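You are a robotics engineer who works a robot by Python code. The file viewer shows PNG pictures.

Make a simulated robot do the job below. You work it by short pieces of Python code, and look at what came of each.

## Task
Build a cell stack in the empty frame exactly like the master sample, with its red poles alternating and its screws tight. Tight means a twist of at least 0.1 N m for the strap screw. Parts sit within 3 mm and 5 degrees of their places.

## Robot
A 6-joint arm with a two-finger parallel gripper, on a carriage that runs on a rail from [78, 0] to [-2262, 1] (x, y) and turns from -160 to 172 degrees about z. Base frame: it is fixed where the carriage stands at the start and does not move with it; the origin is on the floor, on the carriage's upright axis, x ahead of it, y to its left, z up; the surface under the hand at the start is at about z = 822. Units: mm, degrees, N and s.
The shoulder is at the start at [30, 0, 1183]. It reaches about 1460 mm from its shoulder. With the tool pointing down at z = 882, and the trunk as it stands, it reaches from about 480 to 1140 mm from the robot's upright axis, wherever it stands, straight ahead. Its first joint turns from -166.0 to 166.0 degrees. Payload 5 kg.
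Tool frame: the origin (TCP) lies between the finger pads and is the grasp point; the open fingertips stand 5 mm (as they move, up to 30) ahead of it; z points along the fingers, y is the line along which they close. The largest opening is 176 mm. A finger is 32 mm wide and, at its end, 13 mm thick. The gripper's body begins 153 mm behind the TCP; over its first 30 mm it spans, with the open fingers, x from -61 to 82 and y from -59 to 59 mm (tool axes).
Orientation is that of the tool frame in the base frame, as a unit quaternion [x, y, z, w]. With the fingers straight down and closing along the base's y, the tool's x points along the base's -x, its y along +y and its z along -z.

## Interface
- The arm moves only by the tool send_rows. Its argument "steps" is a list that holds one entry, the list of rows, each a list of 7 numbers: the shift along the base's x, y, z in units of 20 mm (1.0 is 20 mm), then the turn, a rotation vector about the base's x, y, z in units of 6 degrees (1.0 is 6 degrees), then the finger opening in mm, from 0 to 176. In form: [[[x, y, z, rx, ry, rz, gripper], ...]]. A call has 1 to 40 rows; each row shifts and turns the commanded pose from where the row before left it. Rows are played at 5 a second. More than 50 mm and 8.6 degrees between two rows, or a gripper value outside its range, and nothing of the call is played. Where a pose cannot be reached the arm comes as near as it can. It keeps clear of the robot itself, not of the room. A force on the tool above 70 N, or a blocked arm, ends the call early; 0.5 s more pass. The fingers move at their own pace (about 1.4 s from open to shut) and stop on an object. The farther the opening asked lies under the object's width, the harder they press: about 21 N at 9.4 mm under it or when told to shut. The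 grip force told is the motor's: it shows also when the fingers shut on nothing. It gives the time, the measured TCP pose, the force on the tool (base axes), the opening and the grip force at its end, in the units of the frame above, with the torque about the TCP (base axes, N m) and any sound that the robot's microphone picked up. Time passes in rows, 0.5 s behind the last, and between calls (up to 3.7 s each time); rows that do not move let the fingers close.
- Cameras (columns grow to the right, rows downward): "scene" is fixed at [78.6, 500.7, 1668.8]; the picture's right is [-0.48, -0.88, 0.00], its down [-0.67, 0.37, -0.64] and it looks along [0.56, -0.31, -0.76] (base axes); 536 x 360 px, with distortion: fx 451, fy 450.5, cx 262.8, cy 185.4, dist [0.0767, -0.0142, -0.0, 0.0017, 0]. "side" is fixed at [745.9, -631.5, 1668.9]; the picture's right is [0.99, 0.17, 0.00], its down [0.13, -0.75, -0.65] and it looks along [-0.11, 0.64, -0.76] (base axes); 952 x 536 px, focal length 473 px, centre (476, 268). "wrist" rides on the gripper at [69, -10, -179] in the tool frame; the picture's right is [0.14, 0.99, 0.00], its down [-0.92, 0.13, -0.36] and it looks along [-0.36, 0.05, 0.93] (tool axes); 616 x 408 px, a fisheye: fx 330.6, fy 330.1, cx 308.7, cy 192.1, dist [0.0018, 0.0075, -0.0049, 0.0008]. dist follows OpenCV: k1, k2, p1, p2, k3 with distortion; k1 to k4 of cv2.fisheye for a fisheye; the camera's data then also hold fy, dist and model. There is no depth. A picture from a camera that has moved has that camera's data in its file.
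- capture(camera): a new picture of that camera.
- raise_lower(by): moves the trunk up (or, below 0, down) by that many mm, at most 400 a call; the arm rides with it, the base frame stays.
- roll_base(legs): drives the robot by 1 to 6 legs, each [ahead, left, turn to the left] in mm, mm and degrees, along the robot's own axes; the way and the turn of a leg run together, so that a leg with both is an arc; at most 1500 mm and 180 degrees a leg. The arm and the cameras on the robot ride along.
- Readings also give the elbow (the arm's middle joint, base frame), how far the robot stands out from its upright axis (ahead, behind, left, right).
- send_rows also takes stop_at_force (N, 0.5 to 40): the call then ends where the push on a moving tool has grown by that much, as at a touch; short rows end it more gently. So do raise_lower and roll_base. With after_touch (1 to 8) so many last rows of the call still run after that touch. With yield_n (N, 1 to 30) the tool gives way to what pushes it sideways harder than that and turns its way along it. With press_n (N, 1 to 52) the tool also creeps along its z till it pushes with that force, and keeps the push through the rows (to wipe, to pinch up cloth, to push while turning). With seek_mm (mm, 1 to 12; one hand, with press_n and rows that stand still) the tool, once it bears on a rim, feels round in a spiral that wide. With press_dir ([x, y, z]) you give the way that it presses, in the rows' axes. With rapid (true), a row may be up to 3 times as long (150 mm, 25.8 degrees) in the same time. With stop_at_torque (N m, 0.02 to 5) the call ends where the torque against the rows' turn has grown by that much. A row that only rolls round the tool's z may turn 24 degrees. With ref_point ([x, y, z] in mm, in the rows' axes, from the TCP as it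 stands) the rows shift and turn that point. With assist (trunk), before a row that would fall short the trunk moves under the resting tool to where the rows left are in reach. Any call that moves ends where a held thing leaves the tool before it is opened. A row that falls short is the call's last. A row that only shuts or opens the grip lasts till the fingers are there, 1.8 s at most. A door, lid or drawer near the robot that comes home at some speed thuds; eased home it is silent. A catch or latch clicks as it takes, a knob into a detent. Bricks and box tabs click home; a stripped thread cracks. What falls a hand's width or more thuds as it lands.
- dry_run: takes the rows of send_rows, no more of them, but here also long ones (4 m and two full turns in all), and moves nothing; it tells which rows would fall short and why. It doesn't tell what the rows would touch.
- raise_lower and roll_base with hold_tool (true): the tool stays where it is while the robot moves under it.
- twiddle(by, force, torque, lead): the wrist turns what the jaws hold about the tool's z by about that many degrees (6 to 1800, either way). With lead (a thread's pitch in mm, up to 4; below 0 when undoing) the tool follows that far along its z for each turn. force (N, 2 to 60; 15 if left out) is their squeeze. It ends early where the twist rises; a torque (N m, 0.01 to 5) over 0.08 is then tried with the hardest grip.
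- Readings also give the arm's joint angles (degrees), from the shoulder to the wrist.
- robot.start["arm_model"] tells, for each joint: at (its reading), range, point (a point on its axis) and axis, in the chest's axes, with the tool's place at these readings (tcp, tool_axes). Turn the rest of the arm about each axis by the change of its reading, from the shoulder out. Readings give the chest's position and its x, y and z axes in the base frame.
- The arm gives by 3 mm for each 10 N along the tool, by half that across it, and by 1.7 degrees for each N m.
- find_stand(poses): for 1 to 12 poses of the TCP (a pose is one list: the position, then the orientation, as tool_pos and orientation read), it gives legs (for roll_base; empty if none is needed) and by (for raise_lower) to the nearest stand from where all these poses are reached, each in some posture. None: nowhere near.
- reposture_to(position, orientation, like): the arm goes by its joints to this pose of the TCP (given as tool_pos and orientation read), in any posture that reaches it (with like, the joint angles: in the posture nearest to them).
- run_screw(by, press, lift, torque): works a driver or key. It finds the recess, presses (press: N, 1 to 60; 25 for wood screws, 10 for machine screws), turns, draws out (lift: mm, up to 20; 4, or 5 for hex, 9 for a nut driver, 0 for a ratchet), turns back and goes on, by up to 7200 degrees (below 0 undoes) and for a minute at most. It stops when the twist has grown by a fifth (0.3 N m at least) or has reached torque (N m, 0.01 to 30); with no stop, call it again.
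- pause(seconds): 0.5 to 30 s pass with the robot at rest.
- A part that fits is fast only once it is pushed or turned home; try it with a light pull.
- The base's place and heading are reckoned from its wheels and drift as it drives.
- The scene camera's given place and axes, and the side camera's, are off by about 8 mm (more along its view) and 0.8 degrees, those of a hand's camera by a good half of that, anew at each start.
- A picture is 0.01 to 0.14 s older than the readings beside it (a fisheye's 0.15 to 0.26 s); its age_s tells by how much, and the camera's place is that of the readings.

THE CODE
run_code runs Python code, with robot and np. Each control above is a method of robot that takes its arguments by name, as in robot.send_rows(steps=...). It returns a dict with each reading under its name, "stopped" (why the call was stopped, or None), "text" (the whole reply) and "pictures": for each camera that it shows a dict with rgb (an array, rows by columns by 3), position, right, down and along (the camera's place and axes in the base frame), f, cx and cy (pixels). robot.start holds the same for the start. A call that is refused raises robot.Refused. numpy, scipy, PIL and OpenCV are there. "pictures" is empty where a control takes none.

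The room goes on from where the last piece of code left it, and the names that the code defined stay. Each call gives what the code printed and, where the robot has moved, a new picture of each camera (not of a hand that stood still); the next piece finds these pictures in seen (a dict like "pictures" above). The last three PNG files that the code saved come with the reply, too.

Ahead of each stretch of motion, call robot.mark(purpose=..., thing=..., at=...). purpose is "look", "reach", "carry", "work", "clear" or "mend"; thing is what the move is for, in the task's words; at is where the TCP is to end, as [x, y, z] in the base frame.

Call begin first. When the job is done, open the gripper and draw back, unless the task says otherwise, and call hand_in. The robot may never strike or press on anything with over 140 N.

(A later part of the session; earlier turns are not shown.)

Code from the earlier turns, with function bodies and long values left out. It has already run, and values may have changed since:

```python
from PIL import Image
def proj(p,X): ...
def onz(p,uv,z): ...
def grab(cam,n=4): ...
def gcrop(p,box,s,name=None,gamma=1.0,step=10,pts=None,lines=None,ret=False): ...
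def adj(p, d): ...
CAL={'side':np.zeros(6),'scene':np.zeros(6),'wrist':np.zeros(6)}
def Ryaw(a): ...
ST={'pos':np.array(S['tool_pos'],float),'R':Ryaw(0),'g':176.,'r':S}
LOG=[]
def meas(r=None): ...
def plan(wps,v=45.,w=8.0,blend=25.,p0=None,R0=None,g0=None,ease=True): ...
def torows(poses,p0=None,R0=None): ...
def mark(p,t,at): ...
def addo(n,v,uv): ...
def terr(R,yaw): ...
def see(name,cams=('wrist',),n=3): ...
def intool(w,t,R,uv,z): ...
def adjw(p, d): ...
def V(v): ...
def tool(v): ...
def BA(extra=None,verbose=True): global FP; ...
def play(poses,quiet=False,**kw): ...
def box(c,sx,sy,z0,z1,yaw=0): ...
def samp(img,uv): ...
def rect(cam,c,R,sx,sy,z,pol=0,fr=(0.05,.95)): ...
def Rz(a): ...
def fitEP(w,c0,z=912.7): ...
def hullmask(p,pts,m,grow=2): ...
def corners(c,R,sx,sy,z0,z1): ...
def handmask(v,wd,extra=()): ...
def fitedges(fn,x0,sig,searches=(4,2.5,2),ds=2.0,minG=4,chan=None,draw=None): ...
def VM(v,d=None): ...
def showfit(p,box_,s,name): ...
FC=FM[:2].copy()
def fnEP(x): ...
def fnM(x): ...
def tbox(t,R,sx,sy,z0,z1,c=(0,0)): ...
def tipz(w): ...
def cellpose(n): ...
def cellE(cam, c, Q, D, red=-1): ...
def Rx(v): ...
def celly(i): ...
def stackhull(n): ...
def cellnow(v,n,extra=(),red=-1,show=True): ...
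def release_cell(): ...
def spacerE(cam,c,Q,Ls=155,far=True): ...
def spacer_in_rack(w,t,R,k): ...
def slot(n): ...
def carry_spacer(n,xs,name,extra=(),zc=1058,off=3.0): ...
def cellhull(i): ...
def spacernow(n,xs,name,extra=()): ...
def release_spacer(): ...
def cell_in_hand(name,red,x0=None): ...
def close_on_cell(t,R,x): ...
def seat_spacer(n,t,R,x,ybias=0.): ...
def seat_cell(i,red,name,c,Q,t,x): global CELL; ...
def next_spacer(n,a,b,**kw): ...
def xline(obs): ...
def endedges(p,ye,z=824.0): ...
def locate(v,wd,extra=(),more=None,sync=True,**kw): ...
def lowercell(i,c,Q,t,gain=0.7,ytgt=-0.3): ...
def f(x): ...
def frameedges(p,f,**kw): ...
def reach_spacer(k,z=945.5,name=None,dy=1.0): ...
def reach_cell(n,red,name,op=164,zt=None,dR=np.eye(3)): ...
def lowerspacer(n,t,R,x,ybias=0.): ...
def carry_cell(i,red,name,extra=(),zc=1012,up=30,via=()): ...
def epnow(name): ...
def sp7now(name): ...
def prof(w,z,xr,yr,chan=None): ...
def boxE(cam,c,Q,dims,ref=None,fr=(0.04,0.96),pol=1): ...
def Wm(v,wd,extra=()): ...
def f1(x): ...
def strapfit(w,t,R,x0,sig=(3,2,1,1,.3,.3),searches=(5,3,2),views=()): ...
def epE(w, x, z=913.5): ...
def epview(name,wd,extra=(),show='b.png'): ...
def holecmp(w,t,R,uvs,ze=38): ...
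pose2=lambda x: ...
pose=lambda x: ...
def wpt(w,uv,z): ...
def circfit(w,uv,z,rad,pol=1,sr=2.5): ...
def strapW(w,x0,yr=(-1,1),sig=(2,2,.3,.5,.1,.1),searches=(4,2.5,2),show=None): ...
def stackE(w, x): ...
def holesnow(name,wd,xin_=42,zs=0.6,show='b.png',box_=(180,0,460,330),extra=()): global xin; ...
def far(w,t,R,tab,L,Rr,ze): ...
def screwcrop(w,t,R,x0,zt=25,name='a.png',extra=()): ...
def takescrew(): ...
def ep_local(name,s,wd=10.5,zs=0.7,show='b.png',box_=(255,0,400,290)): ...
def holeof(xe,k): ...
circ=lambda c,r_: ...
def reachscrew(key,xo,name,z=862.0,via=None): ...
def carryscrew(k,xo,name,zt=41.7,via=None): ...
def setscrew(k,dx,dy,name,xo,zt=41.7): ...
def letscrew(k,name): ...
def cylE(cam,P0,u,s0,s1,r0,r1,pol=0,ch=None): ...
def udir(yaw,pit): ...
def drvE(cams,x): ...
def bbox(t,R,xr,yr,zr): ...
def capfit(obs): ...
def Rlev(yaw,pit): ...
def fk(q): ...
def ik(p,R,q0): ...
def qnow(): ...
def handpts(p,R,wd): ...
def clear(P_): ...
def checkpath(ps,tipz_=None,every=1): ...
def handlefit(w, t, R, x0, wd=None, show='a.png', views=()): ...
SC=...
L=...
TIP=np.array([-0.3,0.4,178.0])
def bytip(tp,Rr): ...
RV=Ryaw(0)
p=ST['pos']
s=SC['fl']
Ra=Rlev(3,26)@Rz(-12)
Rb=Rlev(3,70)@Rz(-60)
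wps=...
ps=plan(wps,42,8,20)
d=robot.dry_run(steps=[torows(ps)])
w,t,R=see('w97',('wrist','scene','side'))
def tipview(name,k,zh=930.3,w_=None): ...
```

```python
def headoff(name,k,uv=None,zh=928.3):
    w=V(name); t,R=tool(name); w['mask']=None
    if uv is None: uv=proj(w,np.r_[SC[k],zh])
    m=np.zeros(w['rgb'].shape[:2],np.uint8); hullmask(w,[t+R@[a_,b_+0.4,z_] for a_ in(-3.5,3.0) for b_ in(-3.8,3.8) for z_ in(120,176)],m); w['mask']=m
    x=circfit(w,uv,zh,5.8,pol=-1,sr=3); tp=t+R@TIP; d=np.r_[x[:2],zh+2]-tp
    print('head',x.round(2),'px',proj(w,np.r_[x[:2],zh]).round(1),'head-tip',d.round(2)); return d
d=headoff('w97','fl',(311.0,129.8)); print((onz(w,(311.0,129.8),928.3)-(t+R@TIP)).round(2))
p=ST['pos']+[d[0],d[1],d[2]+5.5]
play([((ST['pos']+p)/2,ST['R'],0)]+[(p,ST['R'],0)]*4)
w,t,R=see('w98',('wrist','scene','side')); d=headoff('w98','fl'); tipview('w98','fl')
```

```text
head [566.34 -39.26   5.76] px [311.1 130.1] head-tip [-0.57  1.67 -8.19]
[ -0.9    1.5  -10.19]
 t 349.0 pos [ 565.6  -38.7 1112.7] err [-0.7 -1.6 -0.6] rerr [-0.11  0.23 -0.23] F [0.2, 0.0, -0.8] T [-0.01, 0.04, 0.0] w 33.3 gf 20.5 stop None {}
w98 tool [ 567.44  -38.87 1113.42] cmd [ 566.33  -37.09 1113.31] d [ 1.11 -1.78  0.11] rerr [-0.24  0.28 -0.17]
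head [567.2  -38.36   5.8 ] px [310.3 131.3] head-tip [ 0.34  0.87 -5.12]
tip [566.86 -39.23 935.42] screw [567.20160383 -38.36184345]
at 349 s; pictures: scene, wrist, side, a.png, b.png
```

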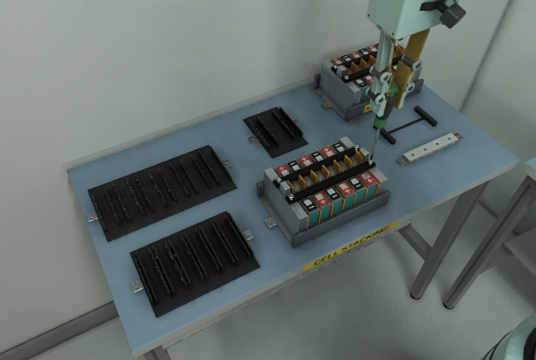

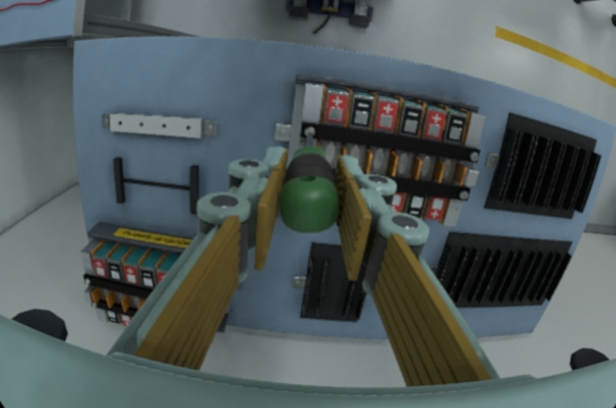

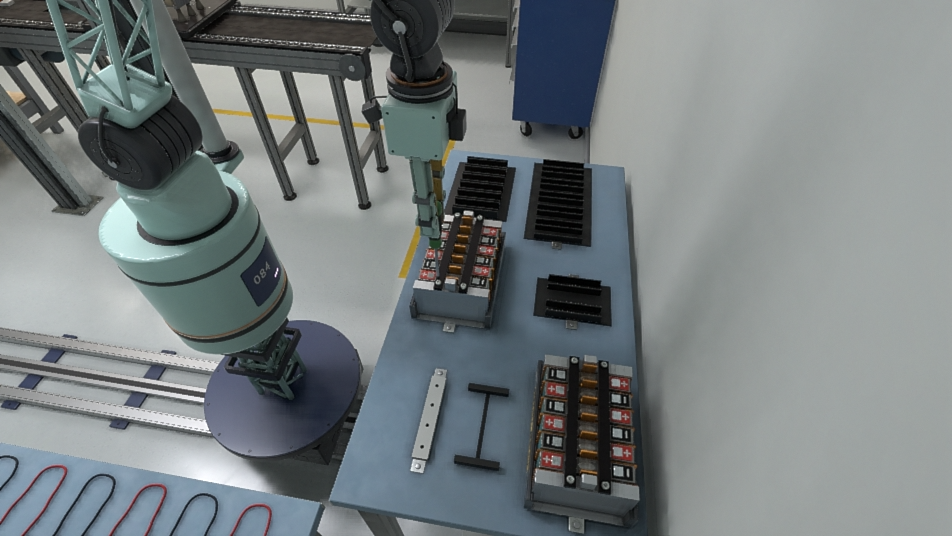

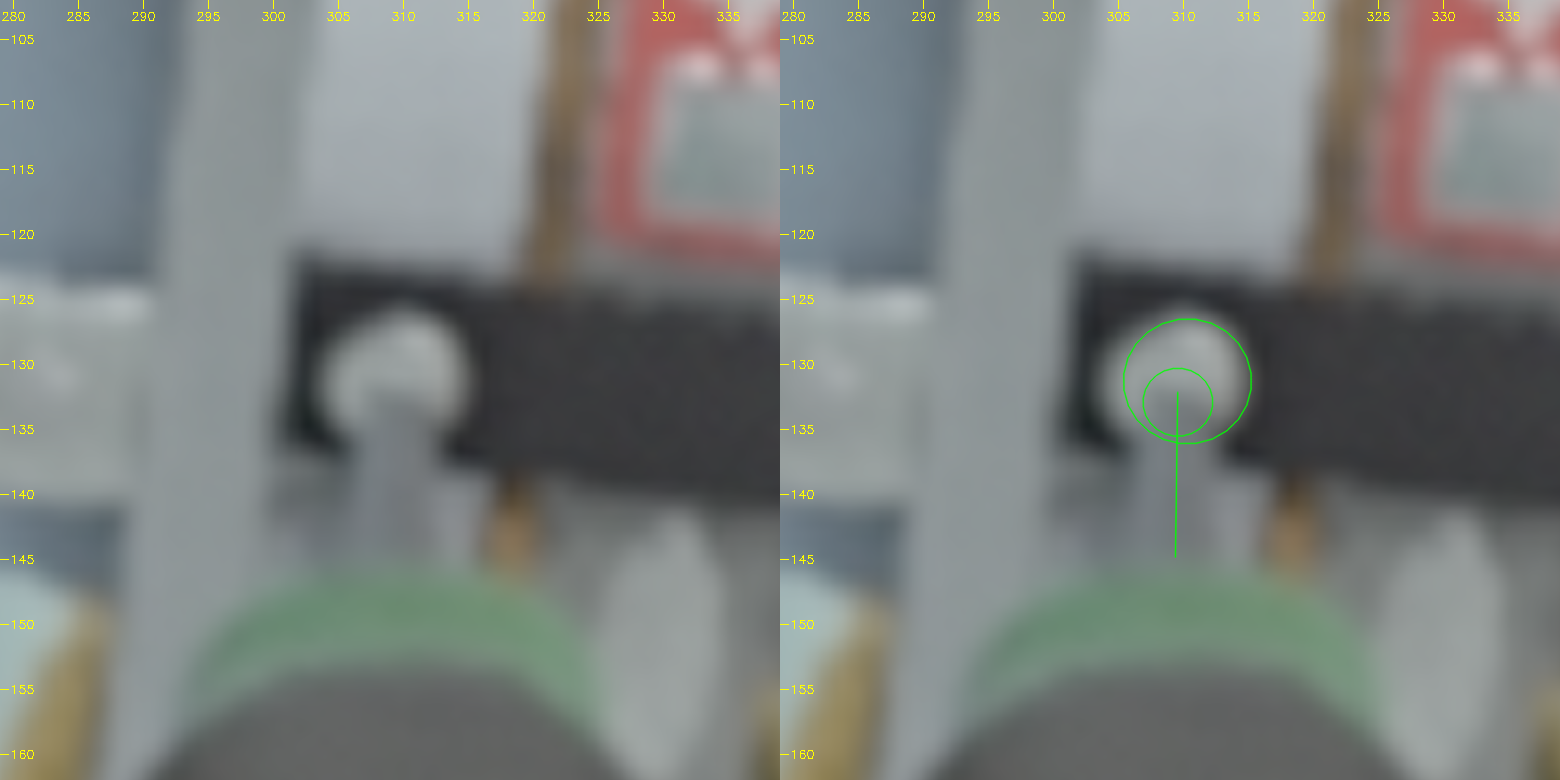

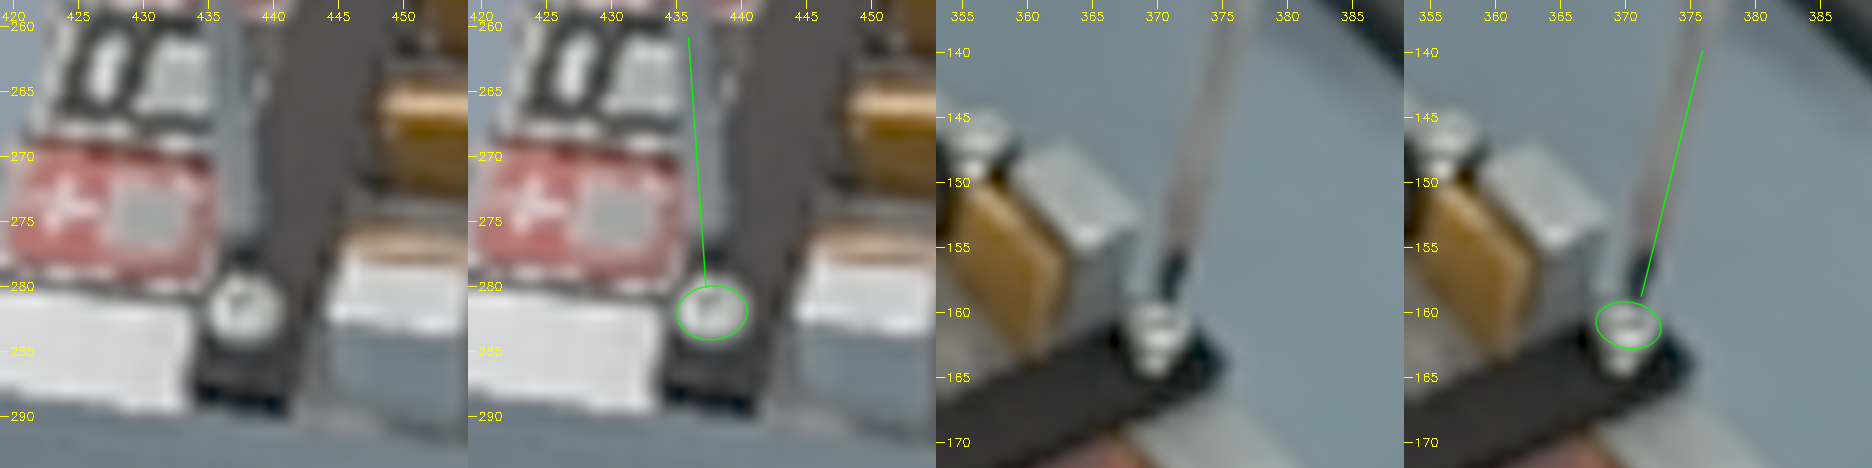

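```python
mark('work','strap screw',ST['pos']+[0,0,-13])
PRE=(ST['pos'].copy(),np.array(ST['r']['tool_pos']))
r=robot.run_screw(by=3600,press=10,lift=4,torque=0.2); ST['r']=r; LOG.append(r['text']); print(r['text'])
print({k:v for k,v in r.items() if k not in ('text','pictures')}.keys())
```

```text
clock: 409.1
tool_pos: [566.0, -37.8, 1110.4]
orientation: [0.938, 0.346, -0.012, -0.001]
force: [-0.2, 1.2, -0.1]
torque: [-0.01, 0.03, -0.01]
width: 33.3
gripper_force: 20.0
joint angles: [3.9, 16.6, 0.0, 126.7, -0.5, 38.0, 136.0]
elbow: [258.2, -15.7, 1790.7]
trunk travel left (down, up): [-150.0, 200.0]
robot x, y, heading: [-1.3, 0.7, -0.1]
stands out: [641.0, 2492.0, 346.0, 247.0]
chest position: [-0.2, -0.9, 1183.4]
chest axes: [[1.0, 0.0, 0.0], [0.0, 1.0, 0.0], [0.0, 0.0, 1.0]]
turned: 836.0
dict_keys(['stopped', 'clock', 'tool_pos', 'orientation', 'force', 'torque', 'width', 'gripper_force', 'joint angles', 'elbow', 'trunk travel left (down, up)', 'robot x, y, heading', 'stands out', 'chest position', 'chest axes', 'turned'])
at 409 s; pictures: scene, wrist, side
```

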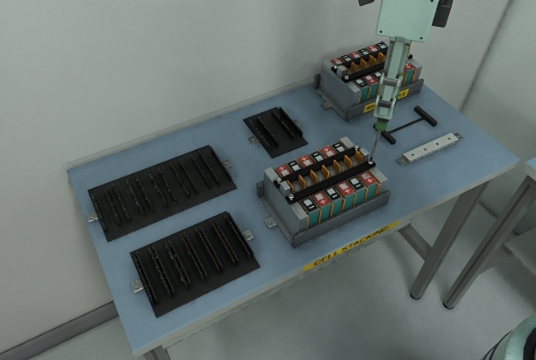

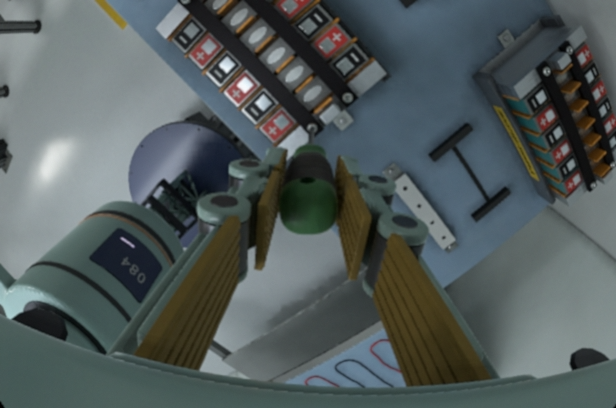

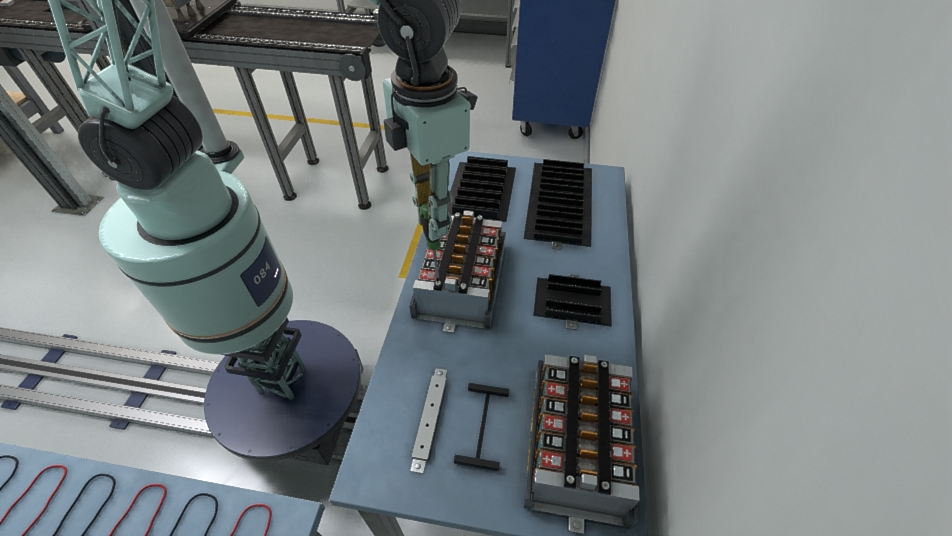

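```python
def resync():
    pm,Rm=meas(); ST['pos']=pm+[0.4,0.5,0.5]; ST['R']=Rm
resync()
w,t,R=see('w99',('wrist','scene','side')); tipview('w99','fl',928); print('lean',np.degrees(R[:2,2]).round(2))
Image.fromarray(np.hstack([gcrop(V(n),(260,115,360,250),8,None,0.6,step=10,ret=True) for n in ('w98','w99')])).save('c.png')
```

```text
w99 tool [ 566.62  -38.49 1110.62] cmd [ 566.4  -37.3 1110.9] d [ 0.22 -1.19 -0.28] rerr [0.33 0.08 0.06]
tip [562.27 -39.11 932.68] screw [567.20160383 -38.36184345]
lean [-1.41 -0.04]
at 409 s; pictures: a.png, b.png, c.png
```

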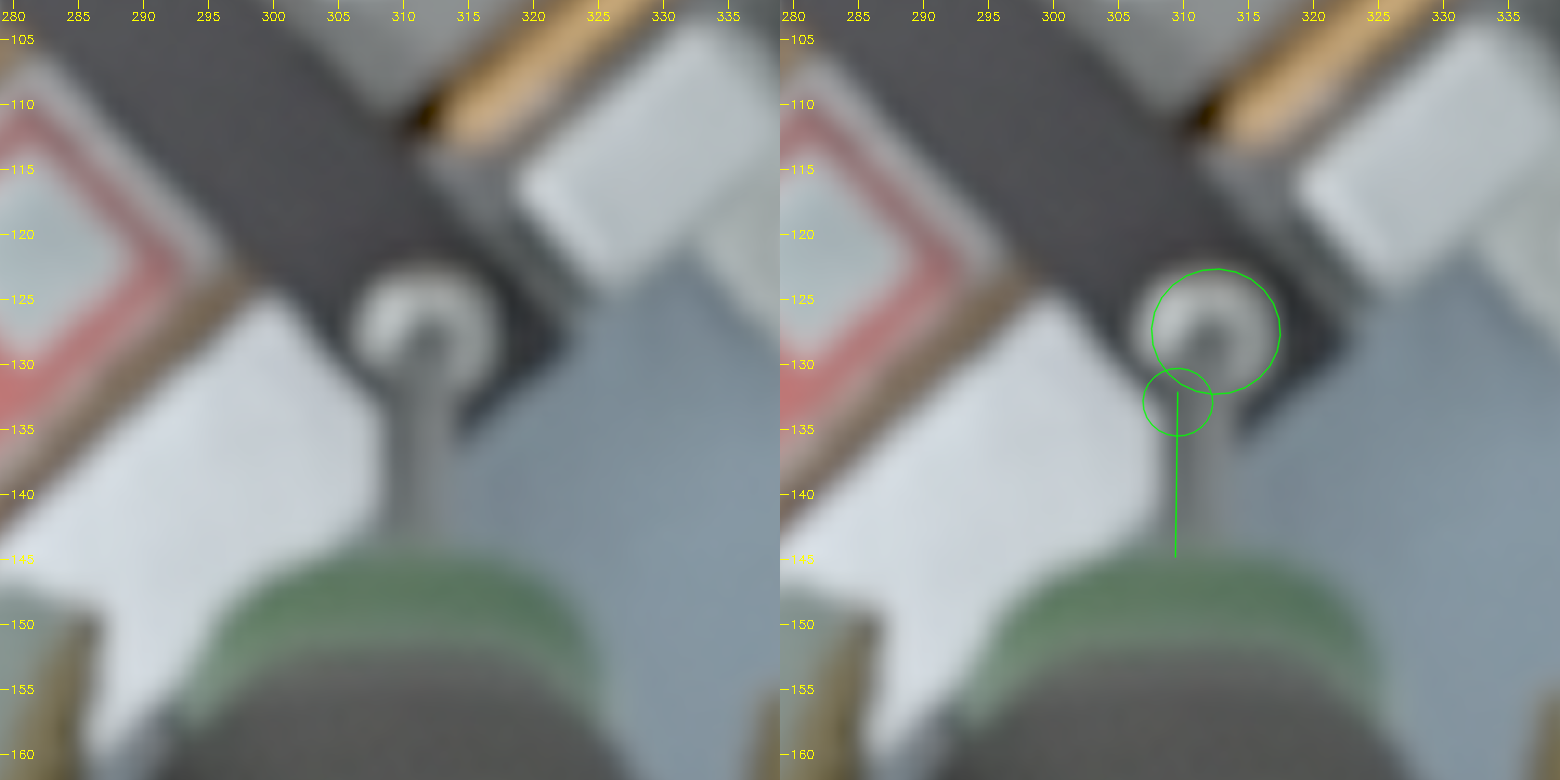

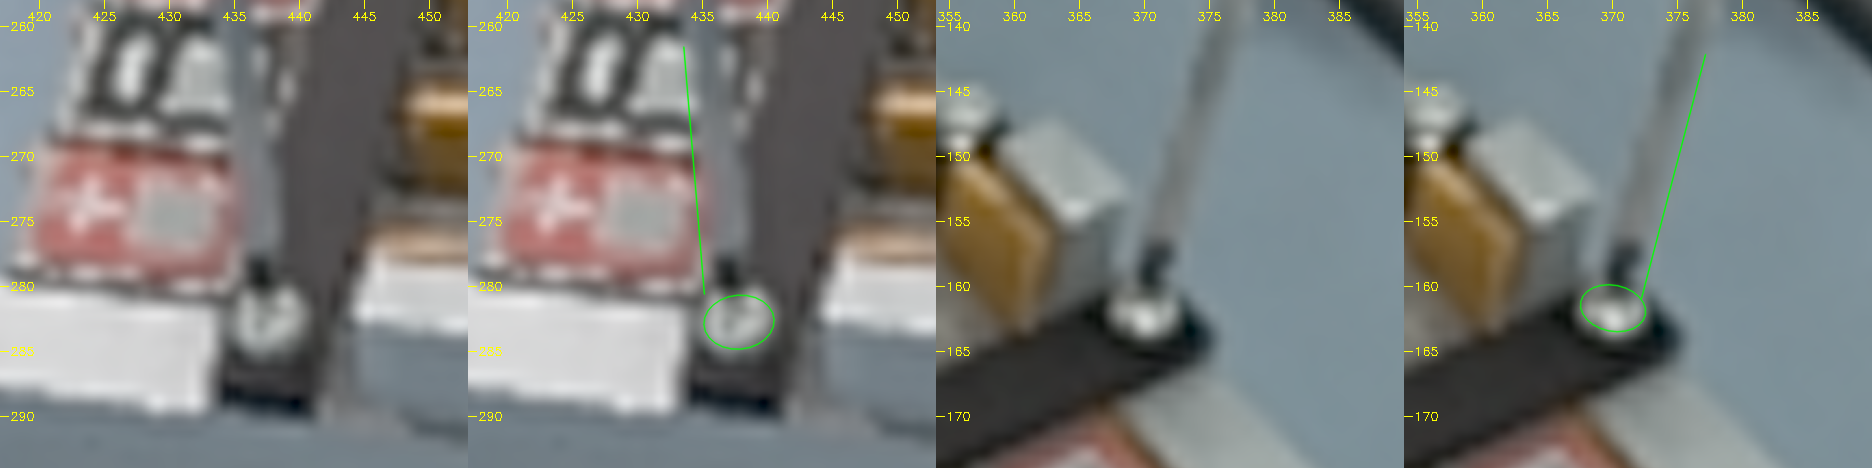

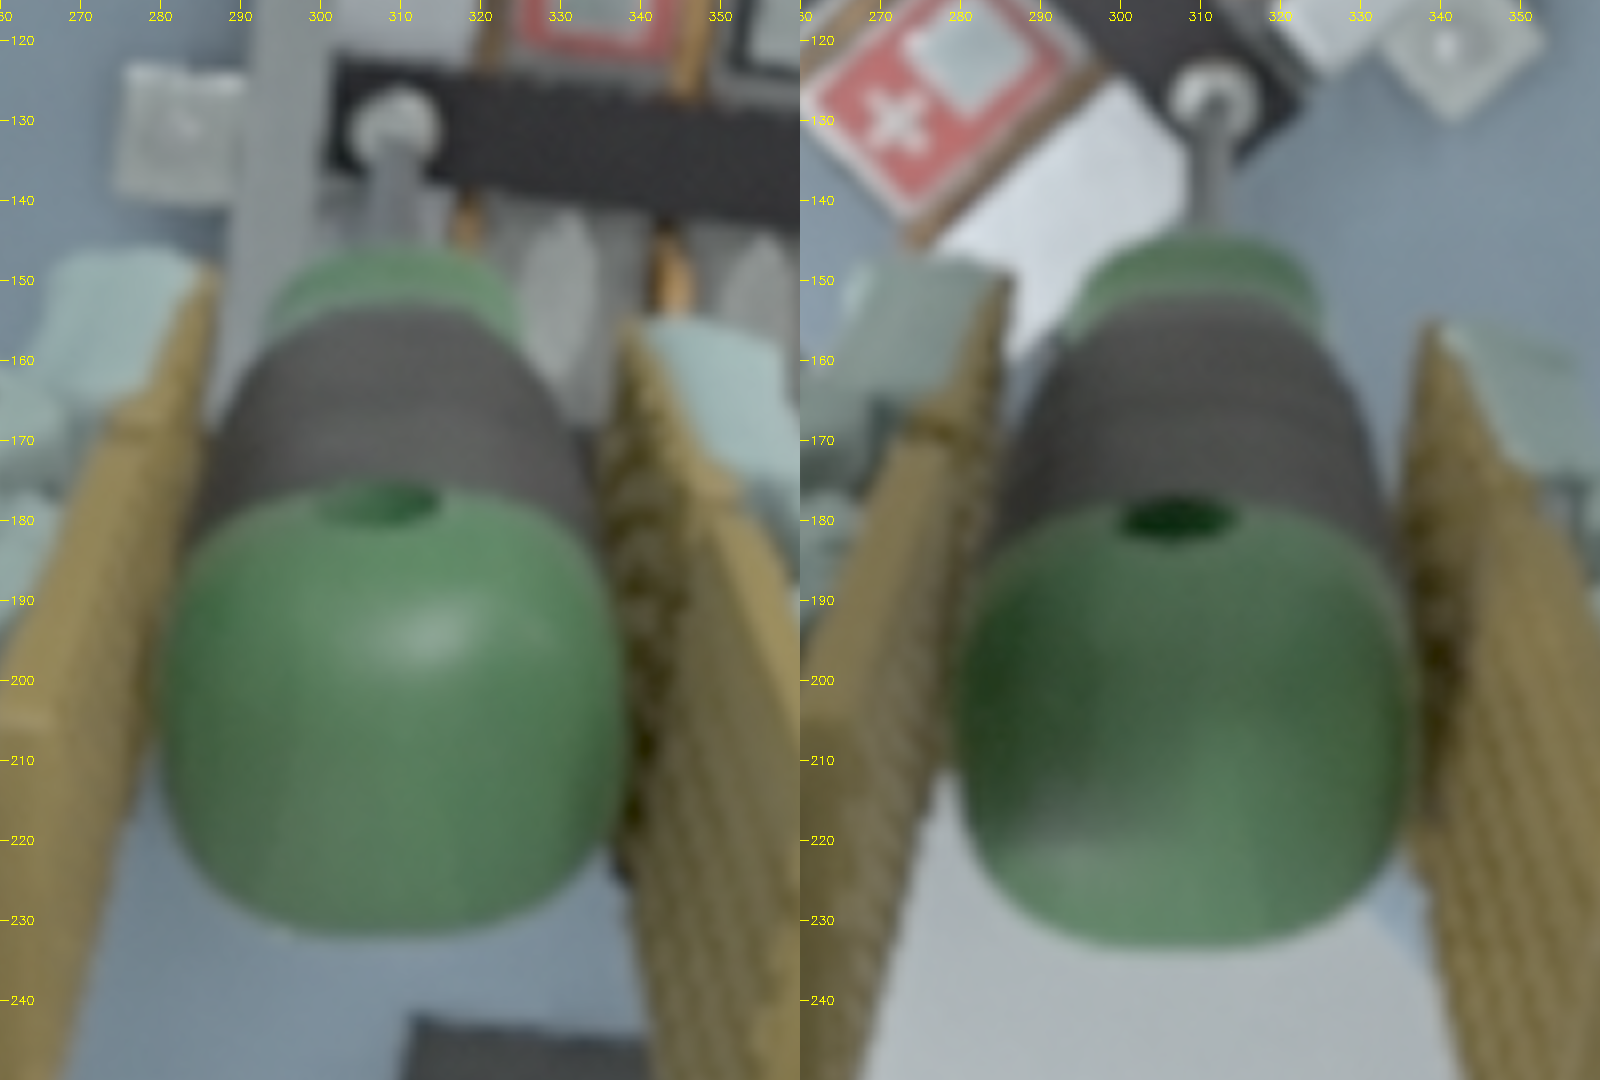

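```python
def drive(name,k,zh,by=3600,torque=0.2,press=10):
    r=robot.run_screw(by=by,press=press,lift=4,torque=torque); ST['r']=r; LOG.append(r['text'])
    print({k_:r.get(k_) for k_ in ('clock','tool_pos','force','torque','width','turned','stopped')},r['joint angles'][-1]); print(r['text'].split('chest axes')[1].split('\n',1)[1])
    resync(); w,t,R=see(name,('wrist','scene','side')); tipview(name,k,zh); print('lean',np.degrees(R[:2,2]).round(2))
    Image.fromarray(np.hstack([gcrop(V(n),(260,115,360,250),6,None,0.6,step=10,ret=True) for n in ('w98',name)])).save('c.png')
    return w,t,R
w,t,R=drive('w100','fl',925.5)
```

```text
{'clock': 455.1, 'tool_pos': [565.8, -38.4, 1106.3], 'force': [-0.3, -1.2, -1.7], 'torque': [-0.02, 0.0, 0.01], 'width': 33.3, 'turned': 688.0, 'stopped': None} 124.0
turned: 688.0
w100 tool [ 565.25  -39.48 1106.78] cmd [ 566.2  -37.9 1106.8] d [-0.95 -1.58 -0.02] rerr [0.22 0.13 0.05]
tip [561.31 -40.71 928.83] screw [567.20160383 -38.36184345]
lean [-1.31 -0.24]
at 455 s; pictures: scene, wrist, side, a.png, b.png, c.png
```

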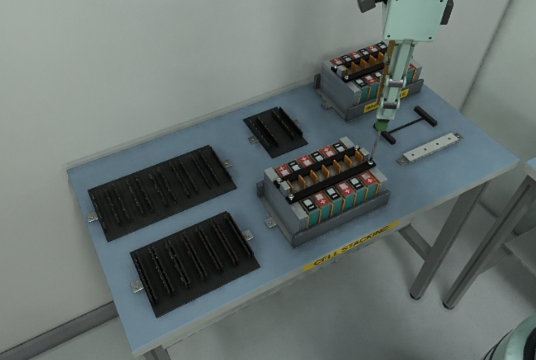

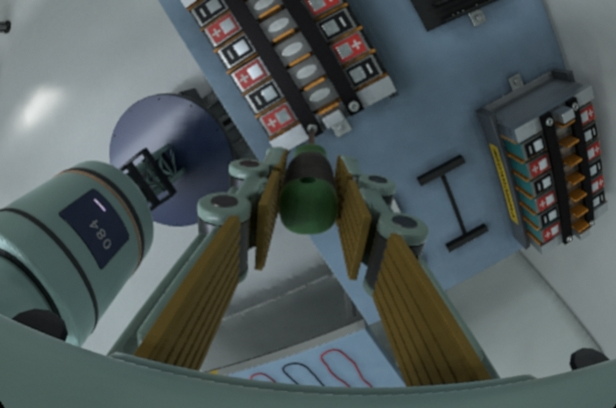

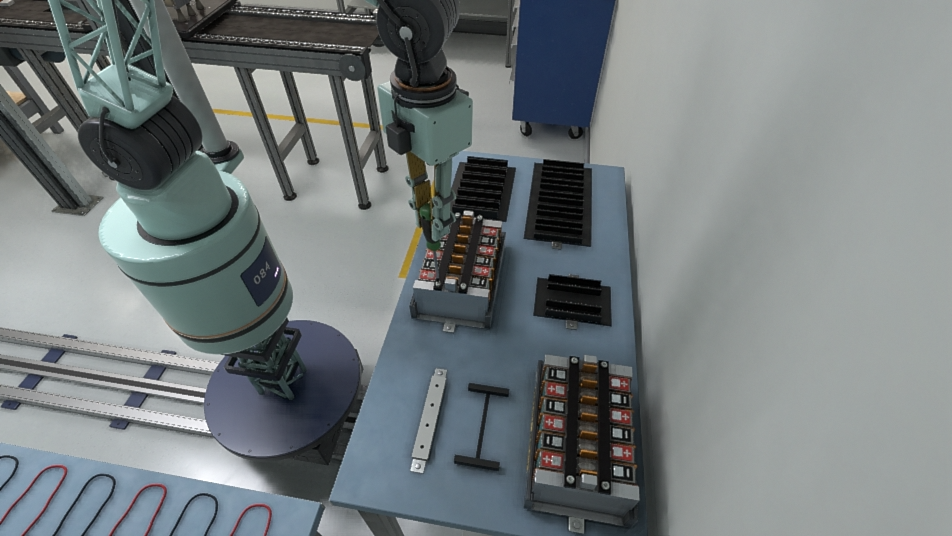

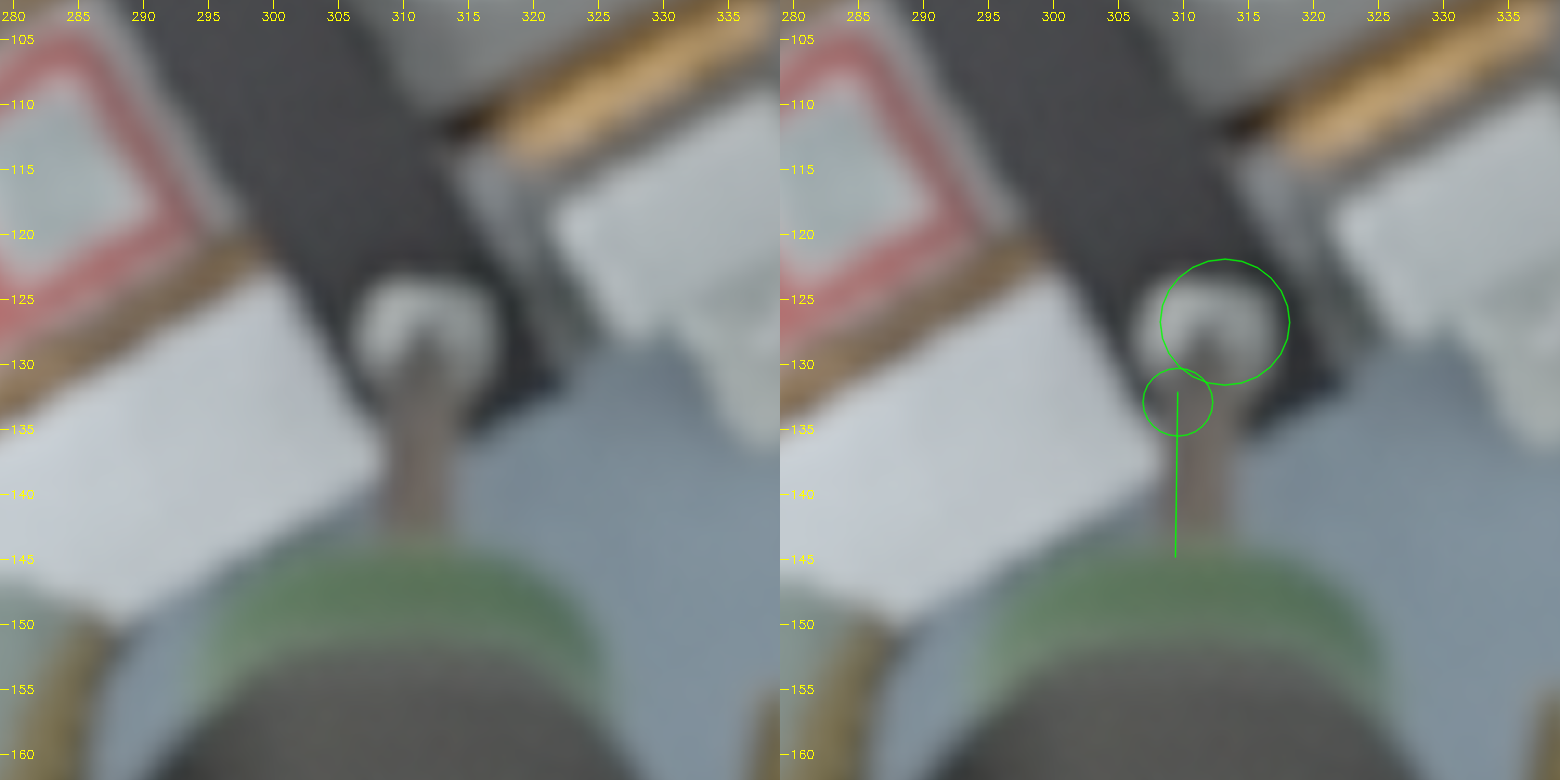

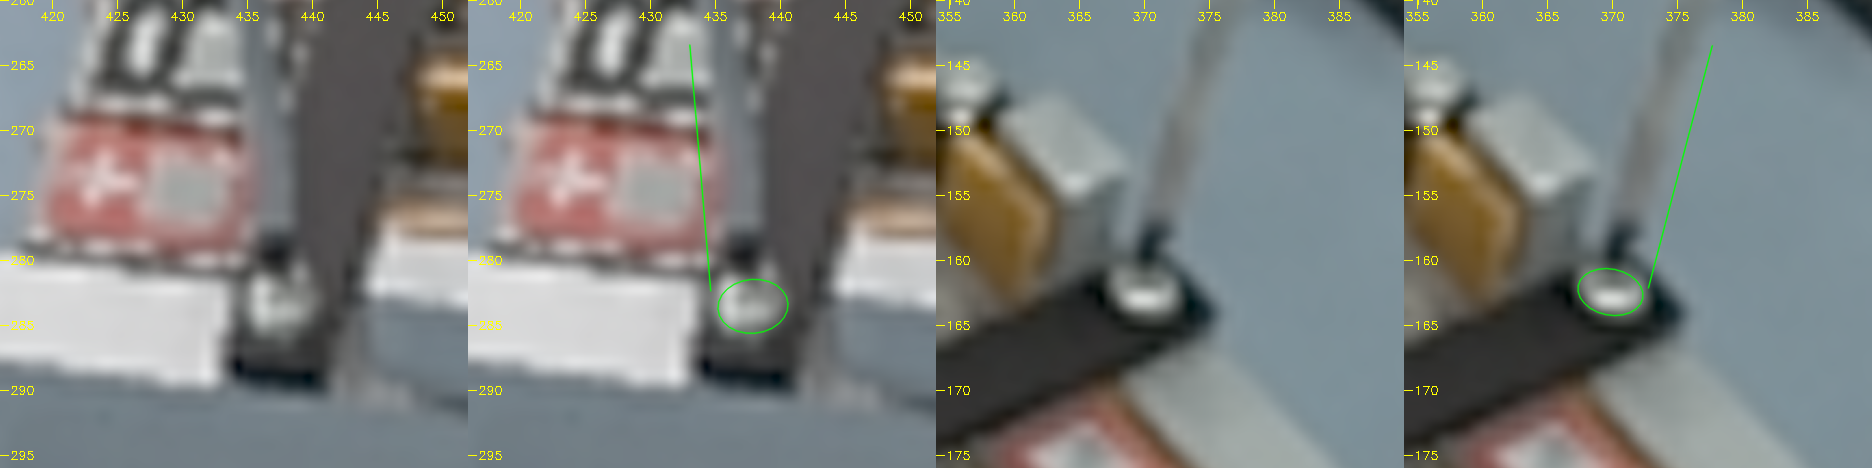

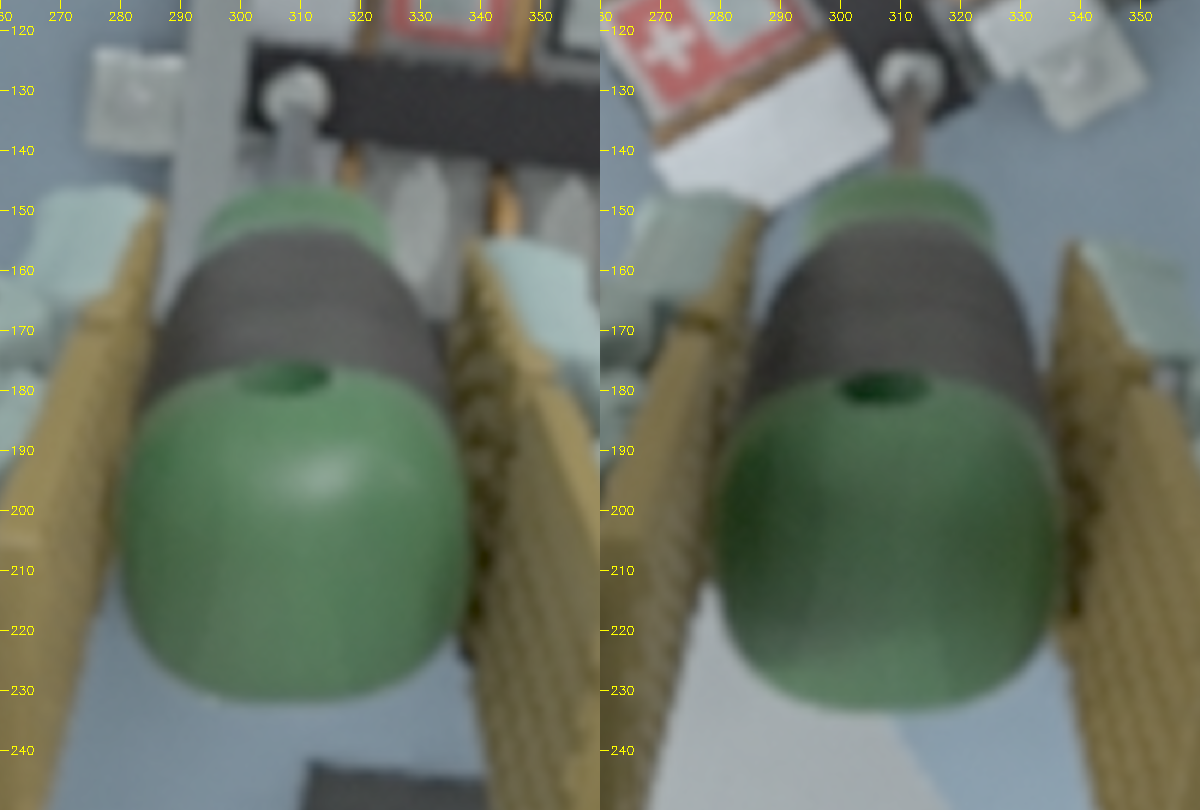

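```python
print(repr(LOG[-1])); print(list(ST['r'].keys()))
def grabn(c,n=8):
    p,_=grab(c,n); return adj(adjw(p,np.zeros(6)),CAL[c])
scn=grabn('scene'); sdn=grabn('side')
ims=[gcrop(V(n),(360,152,382,172),20,None,0.6,ret=True,step=5) for n in ('scene97','scene99','scene100')]+[gcrop(scn,(336,66,358,86),20,None,0.6,ret=True,step=5)]
ims2=[gcrop(V(n),(427,273,449,293),20,None,0.6,ret=True,step=5) for n in ('side97','side99','side100')]+[gcrop(sdn,(559,469,581,489),20,None,0.6,ret=True,step=5)]
Image.fromarray(np.vstack([np.hstack(ims),np.hstack(ims2)])).save('a.png')
```

```text
'clock: 455.1\ntool_pos: [565.8, -38.4, 1106.3]\norientation: [0.896, 0.444, -0.011, -0.001]\nforce: [-0.3, -1.2, -1.7]\ntorque: [-0.02, 0.0, 0.01]\nwidth: 33.3\ngripper_force: 19.8\njoint angles: [3.8, 16.7, 0.0, 127.0, -0.7, 37.5, 124.0]\nelbow: [258.1, -14.3, 1789.4]\ntrunk travel left (down, up): [-150.0, 200.0]\nrobot x, y, heading: [-1.3, 0.7, -0.1]\nstands out: [642.0, 2492.0, 346.0, 247.0]\nchest position: [-0.4, -0.9, 1183.4]\nchest axes: [[1.0, 0.0, 0.0001], [0.0, 1.0, 0.0], [-0.0001, 0.0, 1.0]]\nturned: 688.0'
['stopped', 'text', 'clock', 'tool_pos', 'orientation', 'force', 'torque', 'width', 'gripper_force', 'joint angles', 'elbow', 'trunk travel left (down, up)', 'robot x, y, heading', 'stands out', 'chest position', 'chest axes', 'turned', 'pictures']
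at 455 s; pictures: a.png
```

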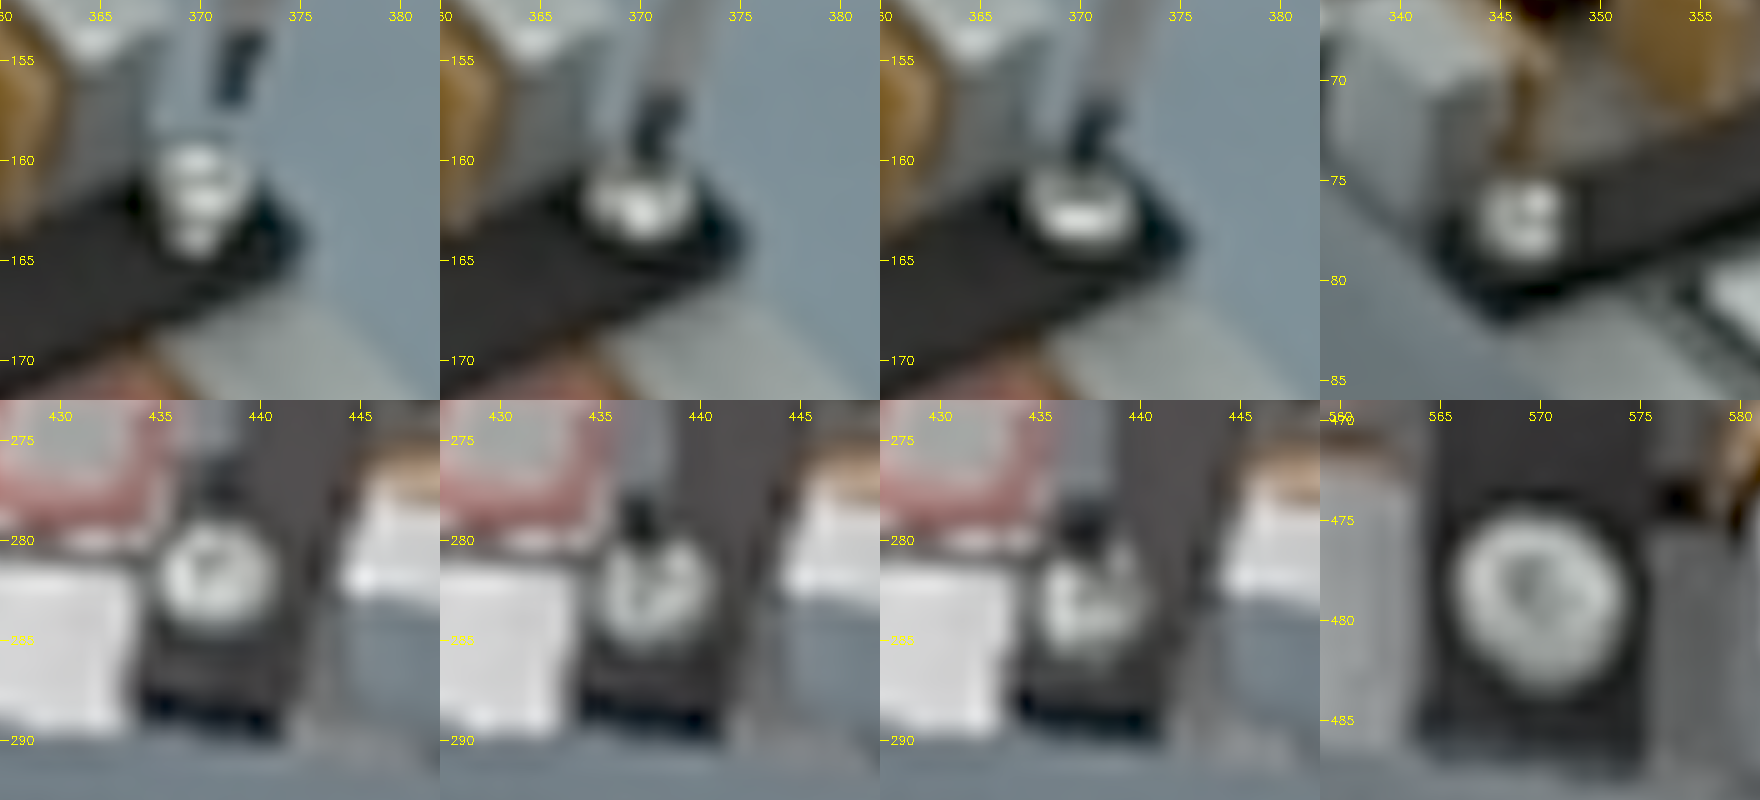

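```python
w,t,R=drive('w101','fl',924.5)
```

```text
{'clock': 464.4, 'tool_pos': [567.3, -38.1, 1101.8], 'force': [0.1, -0.3, 0.0], 'torque': [0.02, 0.05, 0.01], 'width': 33.3, 'turned': 110.0, 'stopped': 'the twist has grown'} 74.9
turned: 110.0
stopped: the twist has grown
w101 tool [ 567.2   -38.94 1102.85] cmd [ 567.7  -37.6 1102.3] d [-0.5  -1.34  0.55] rerr [ 0.01  0.21 -0.01]
tip [566.52 -44.99 924.95] screw [567.20160383 -38.36184345]
lean [-0.37 -1.89]
at 464 s; pictures: scene, wrist, side, a.png, b.png, c.png
```

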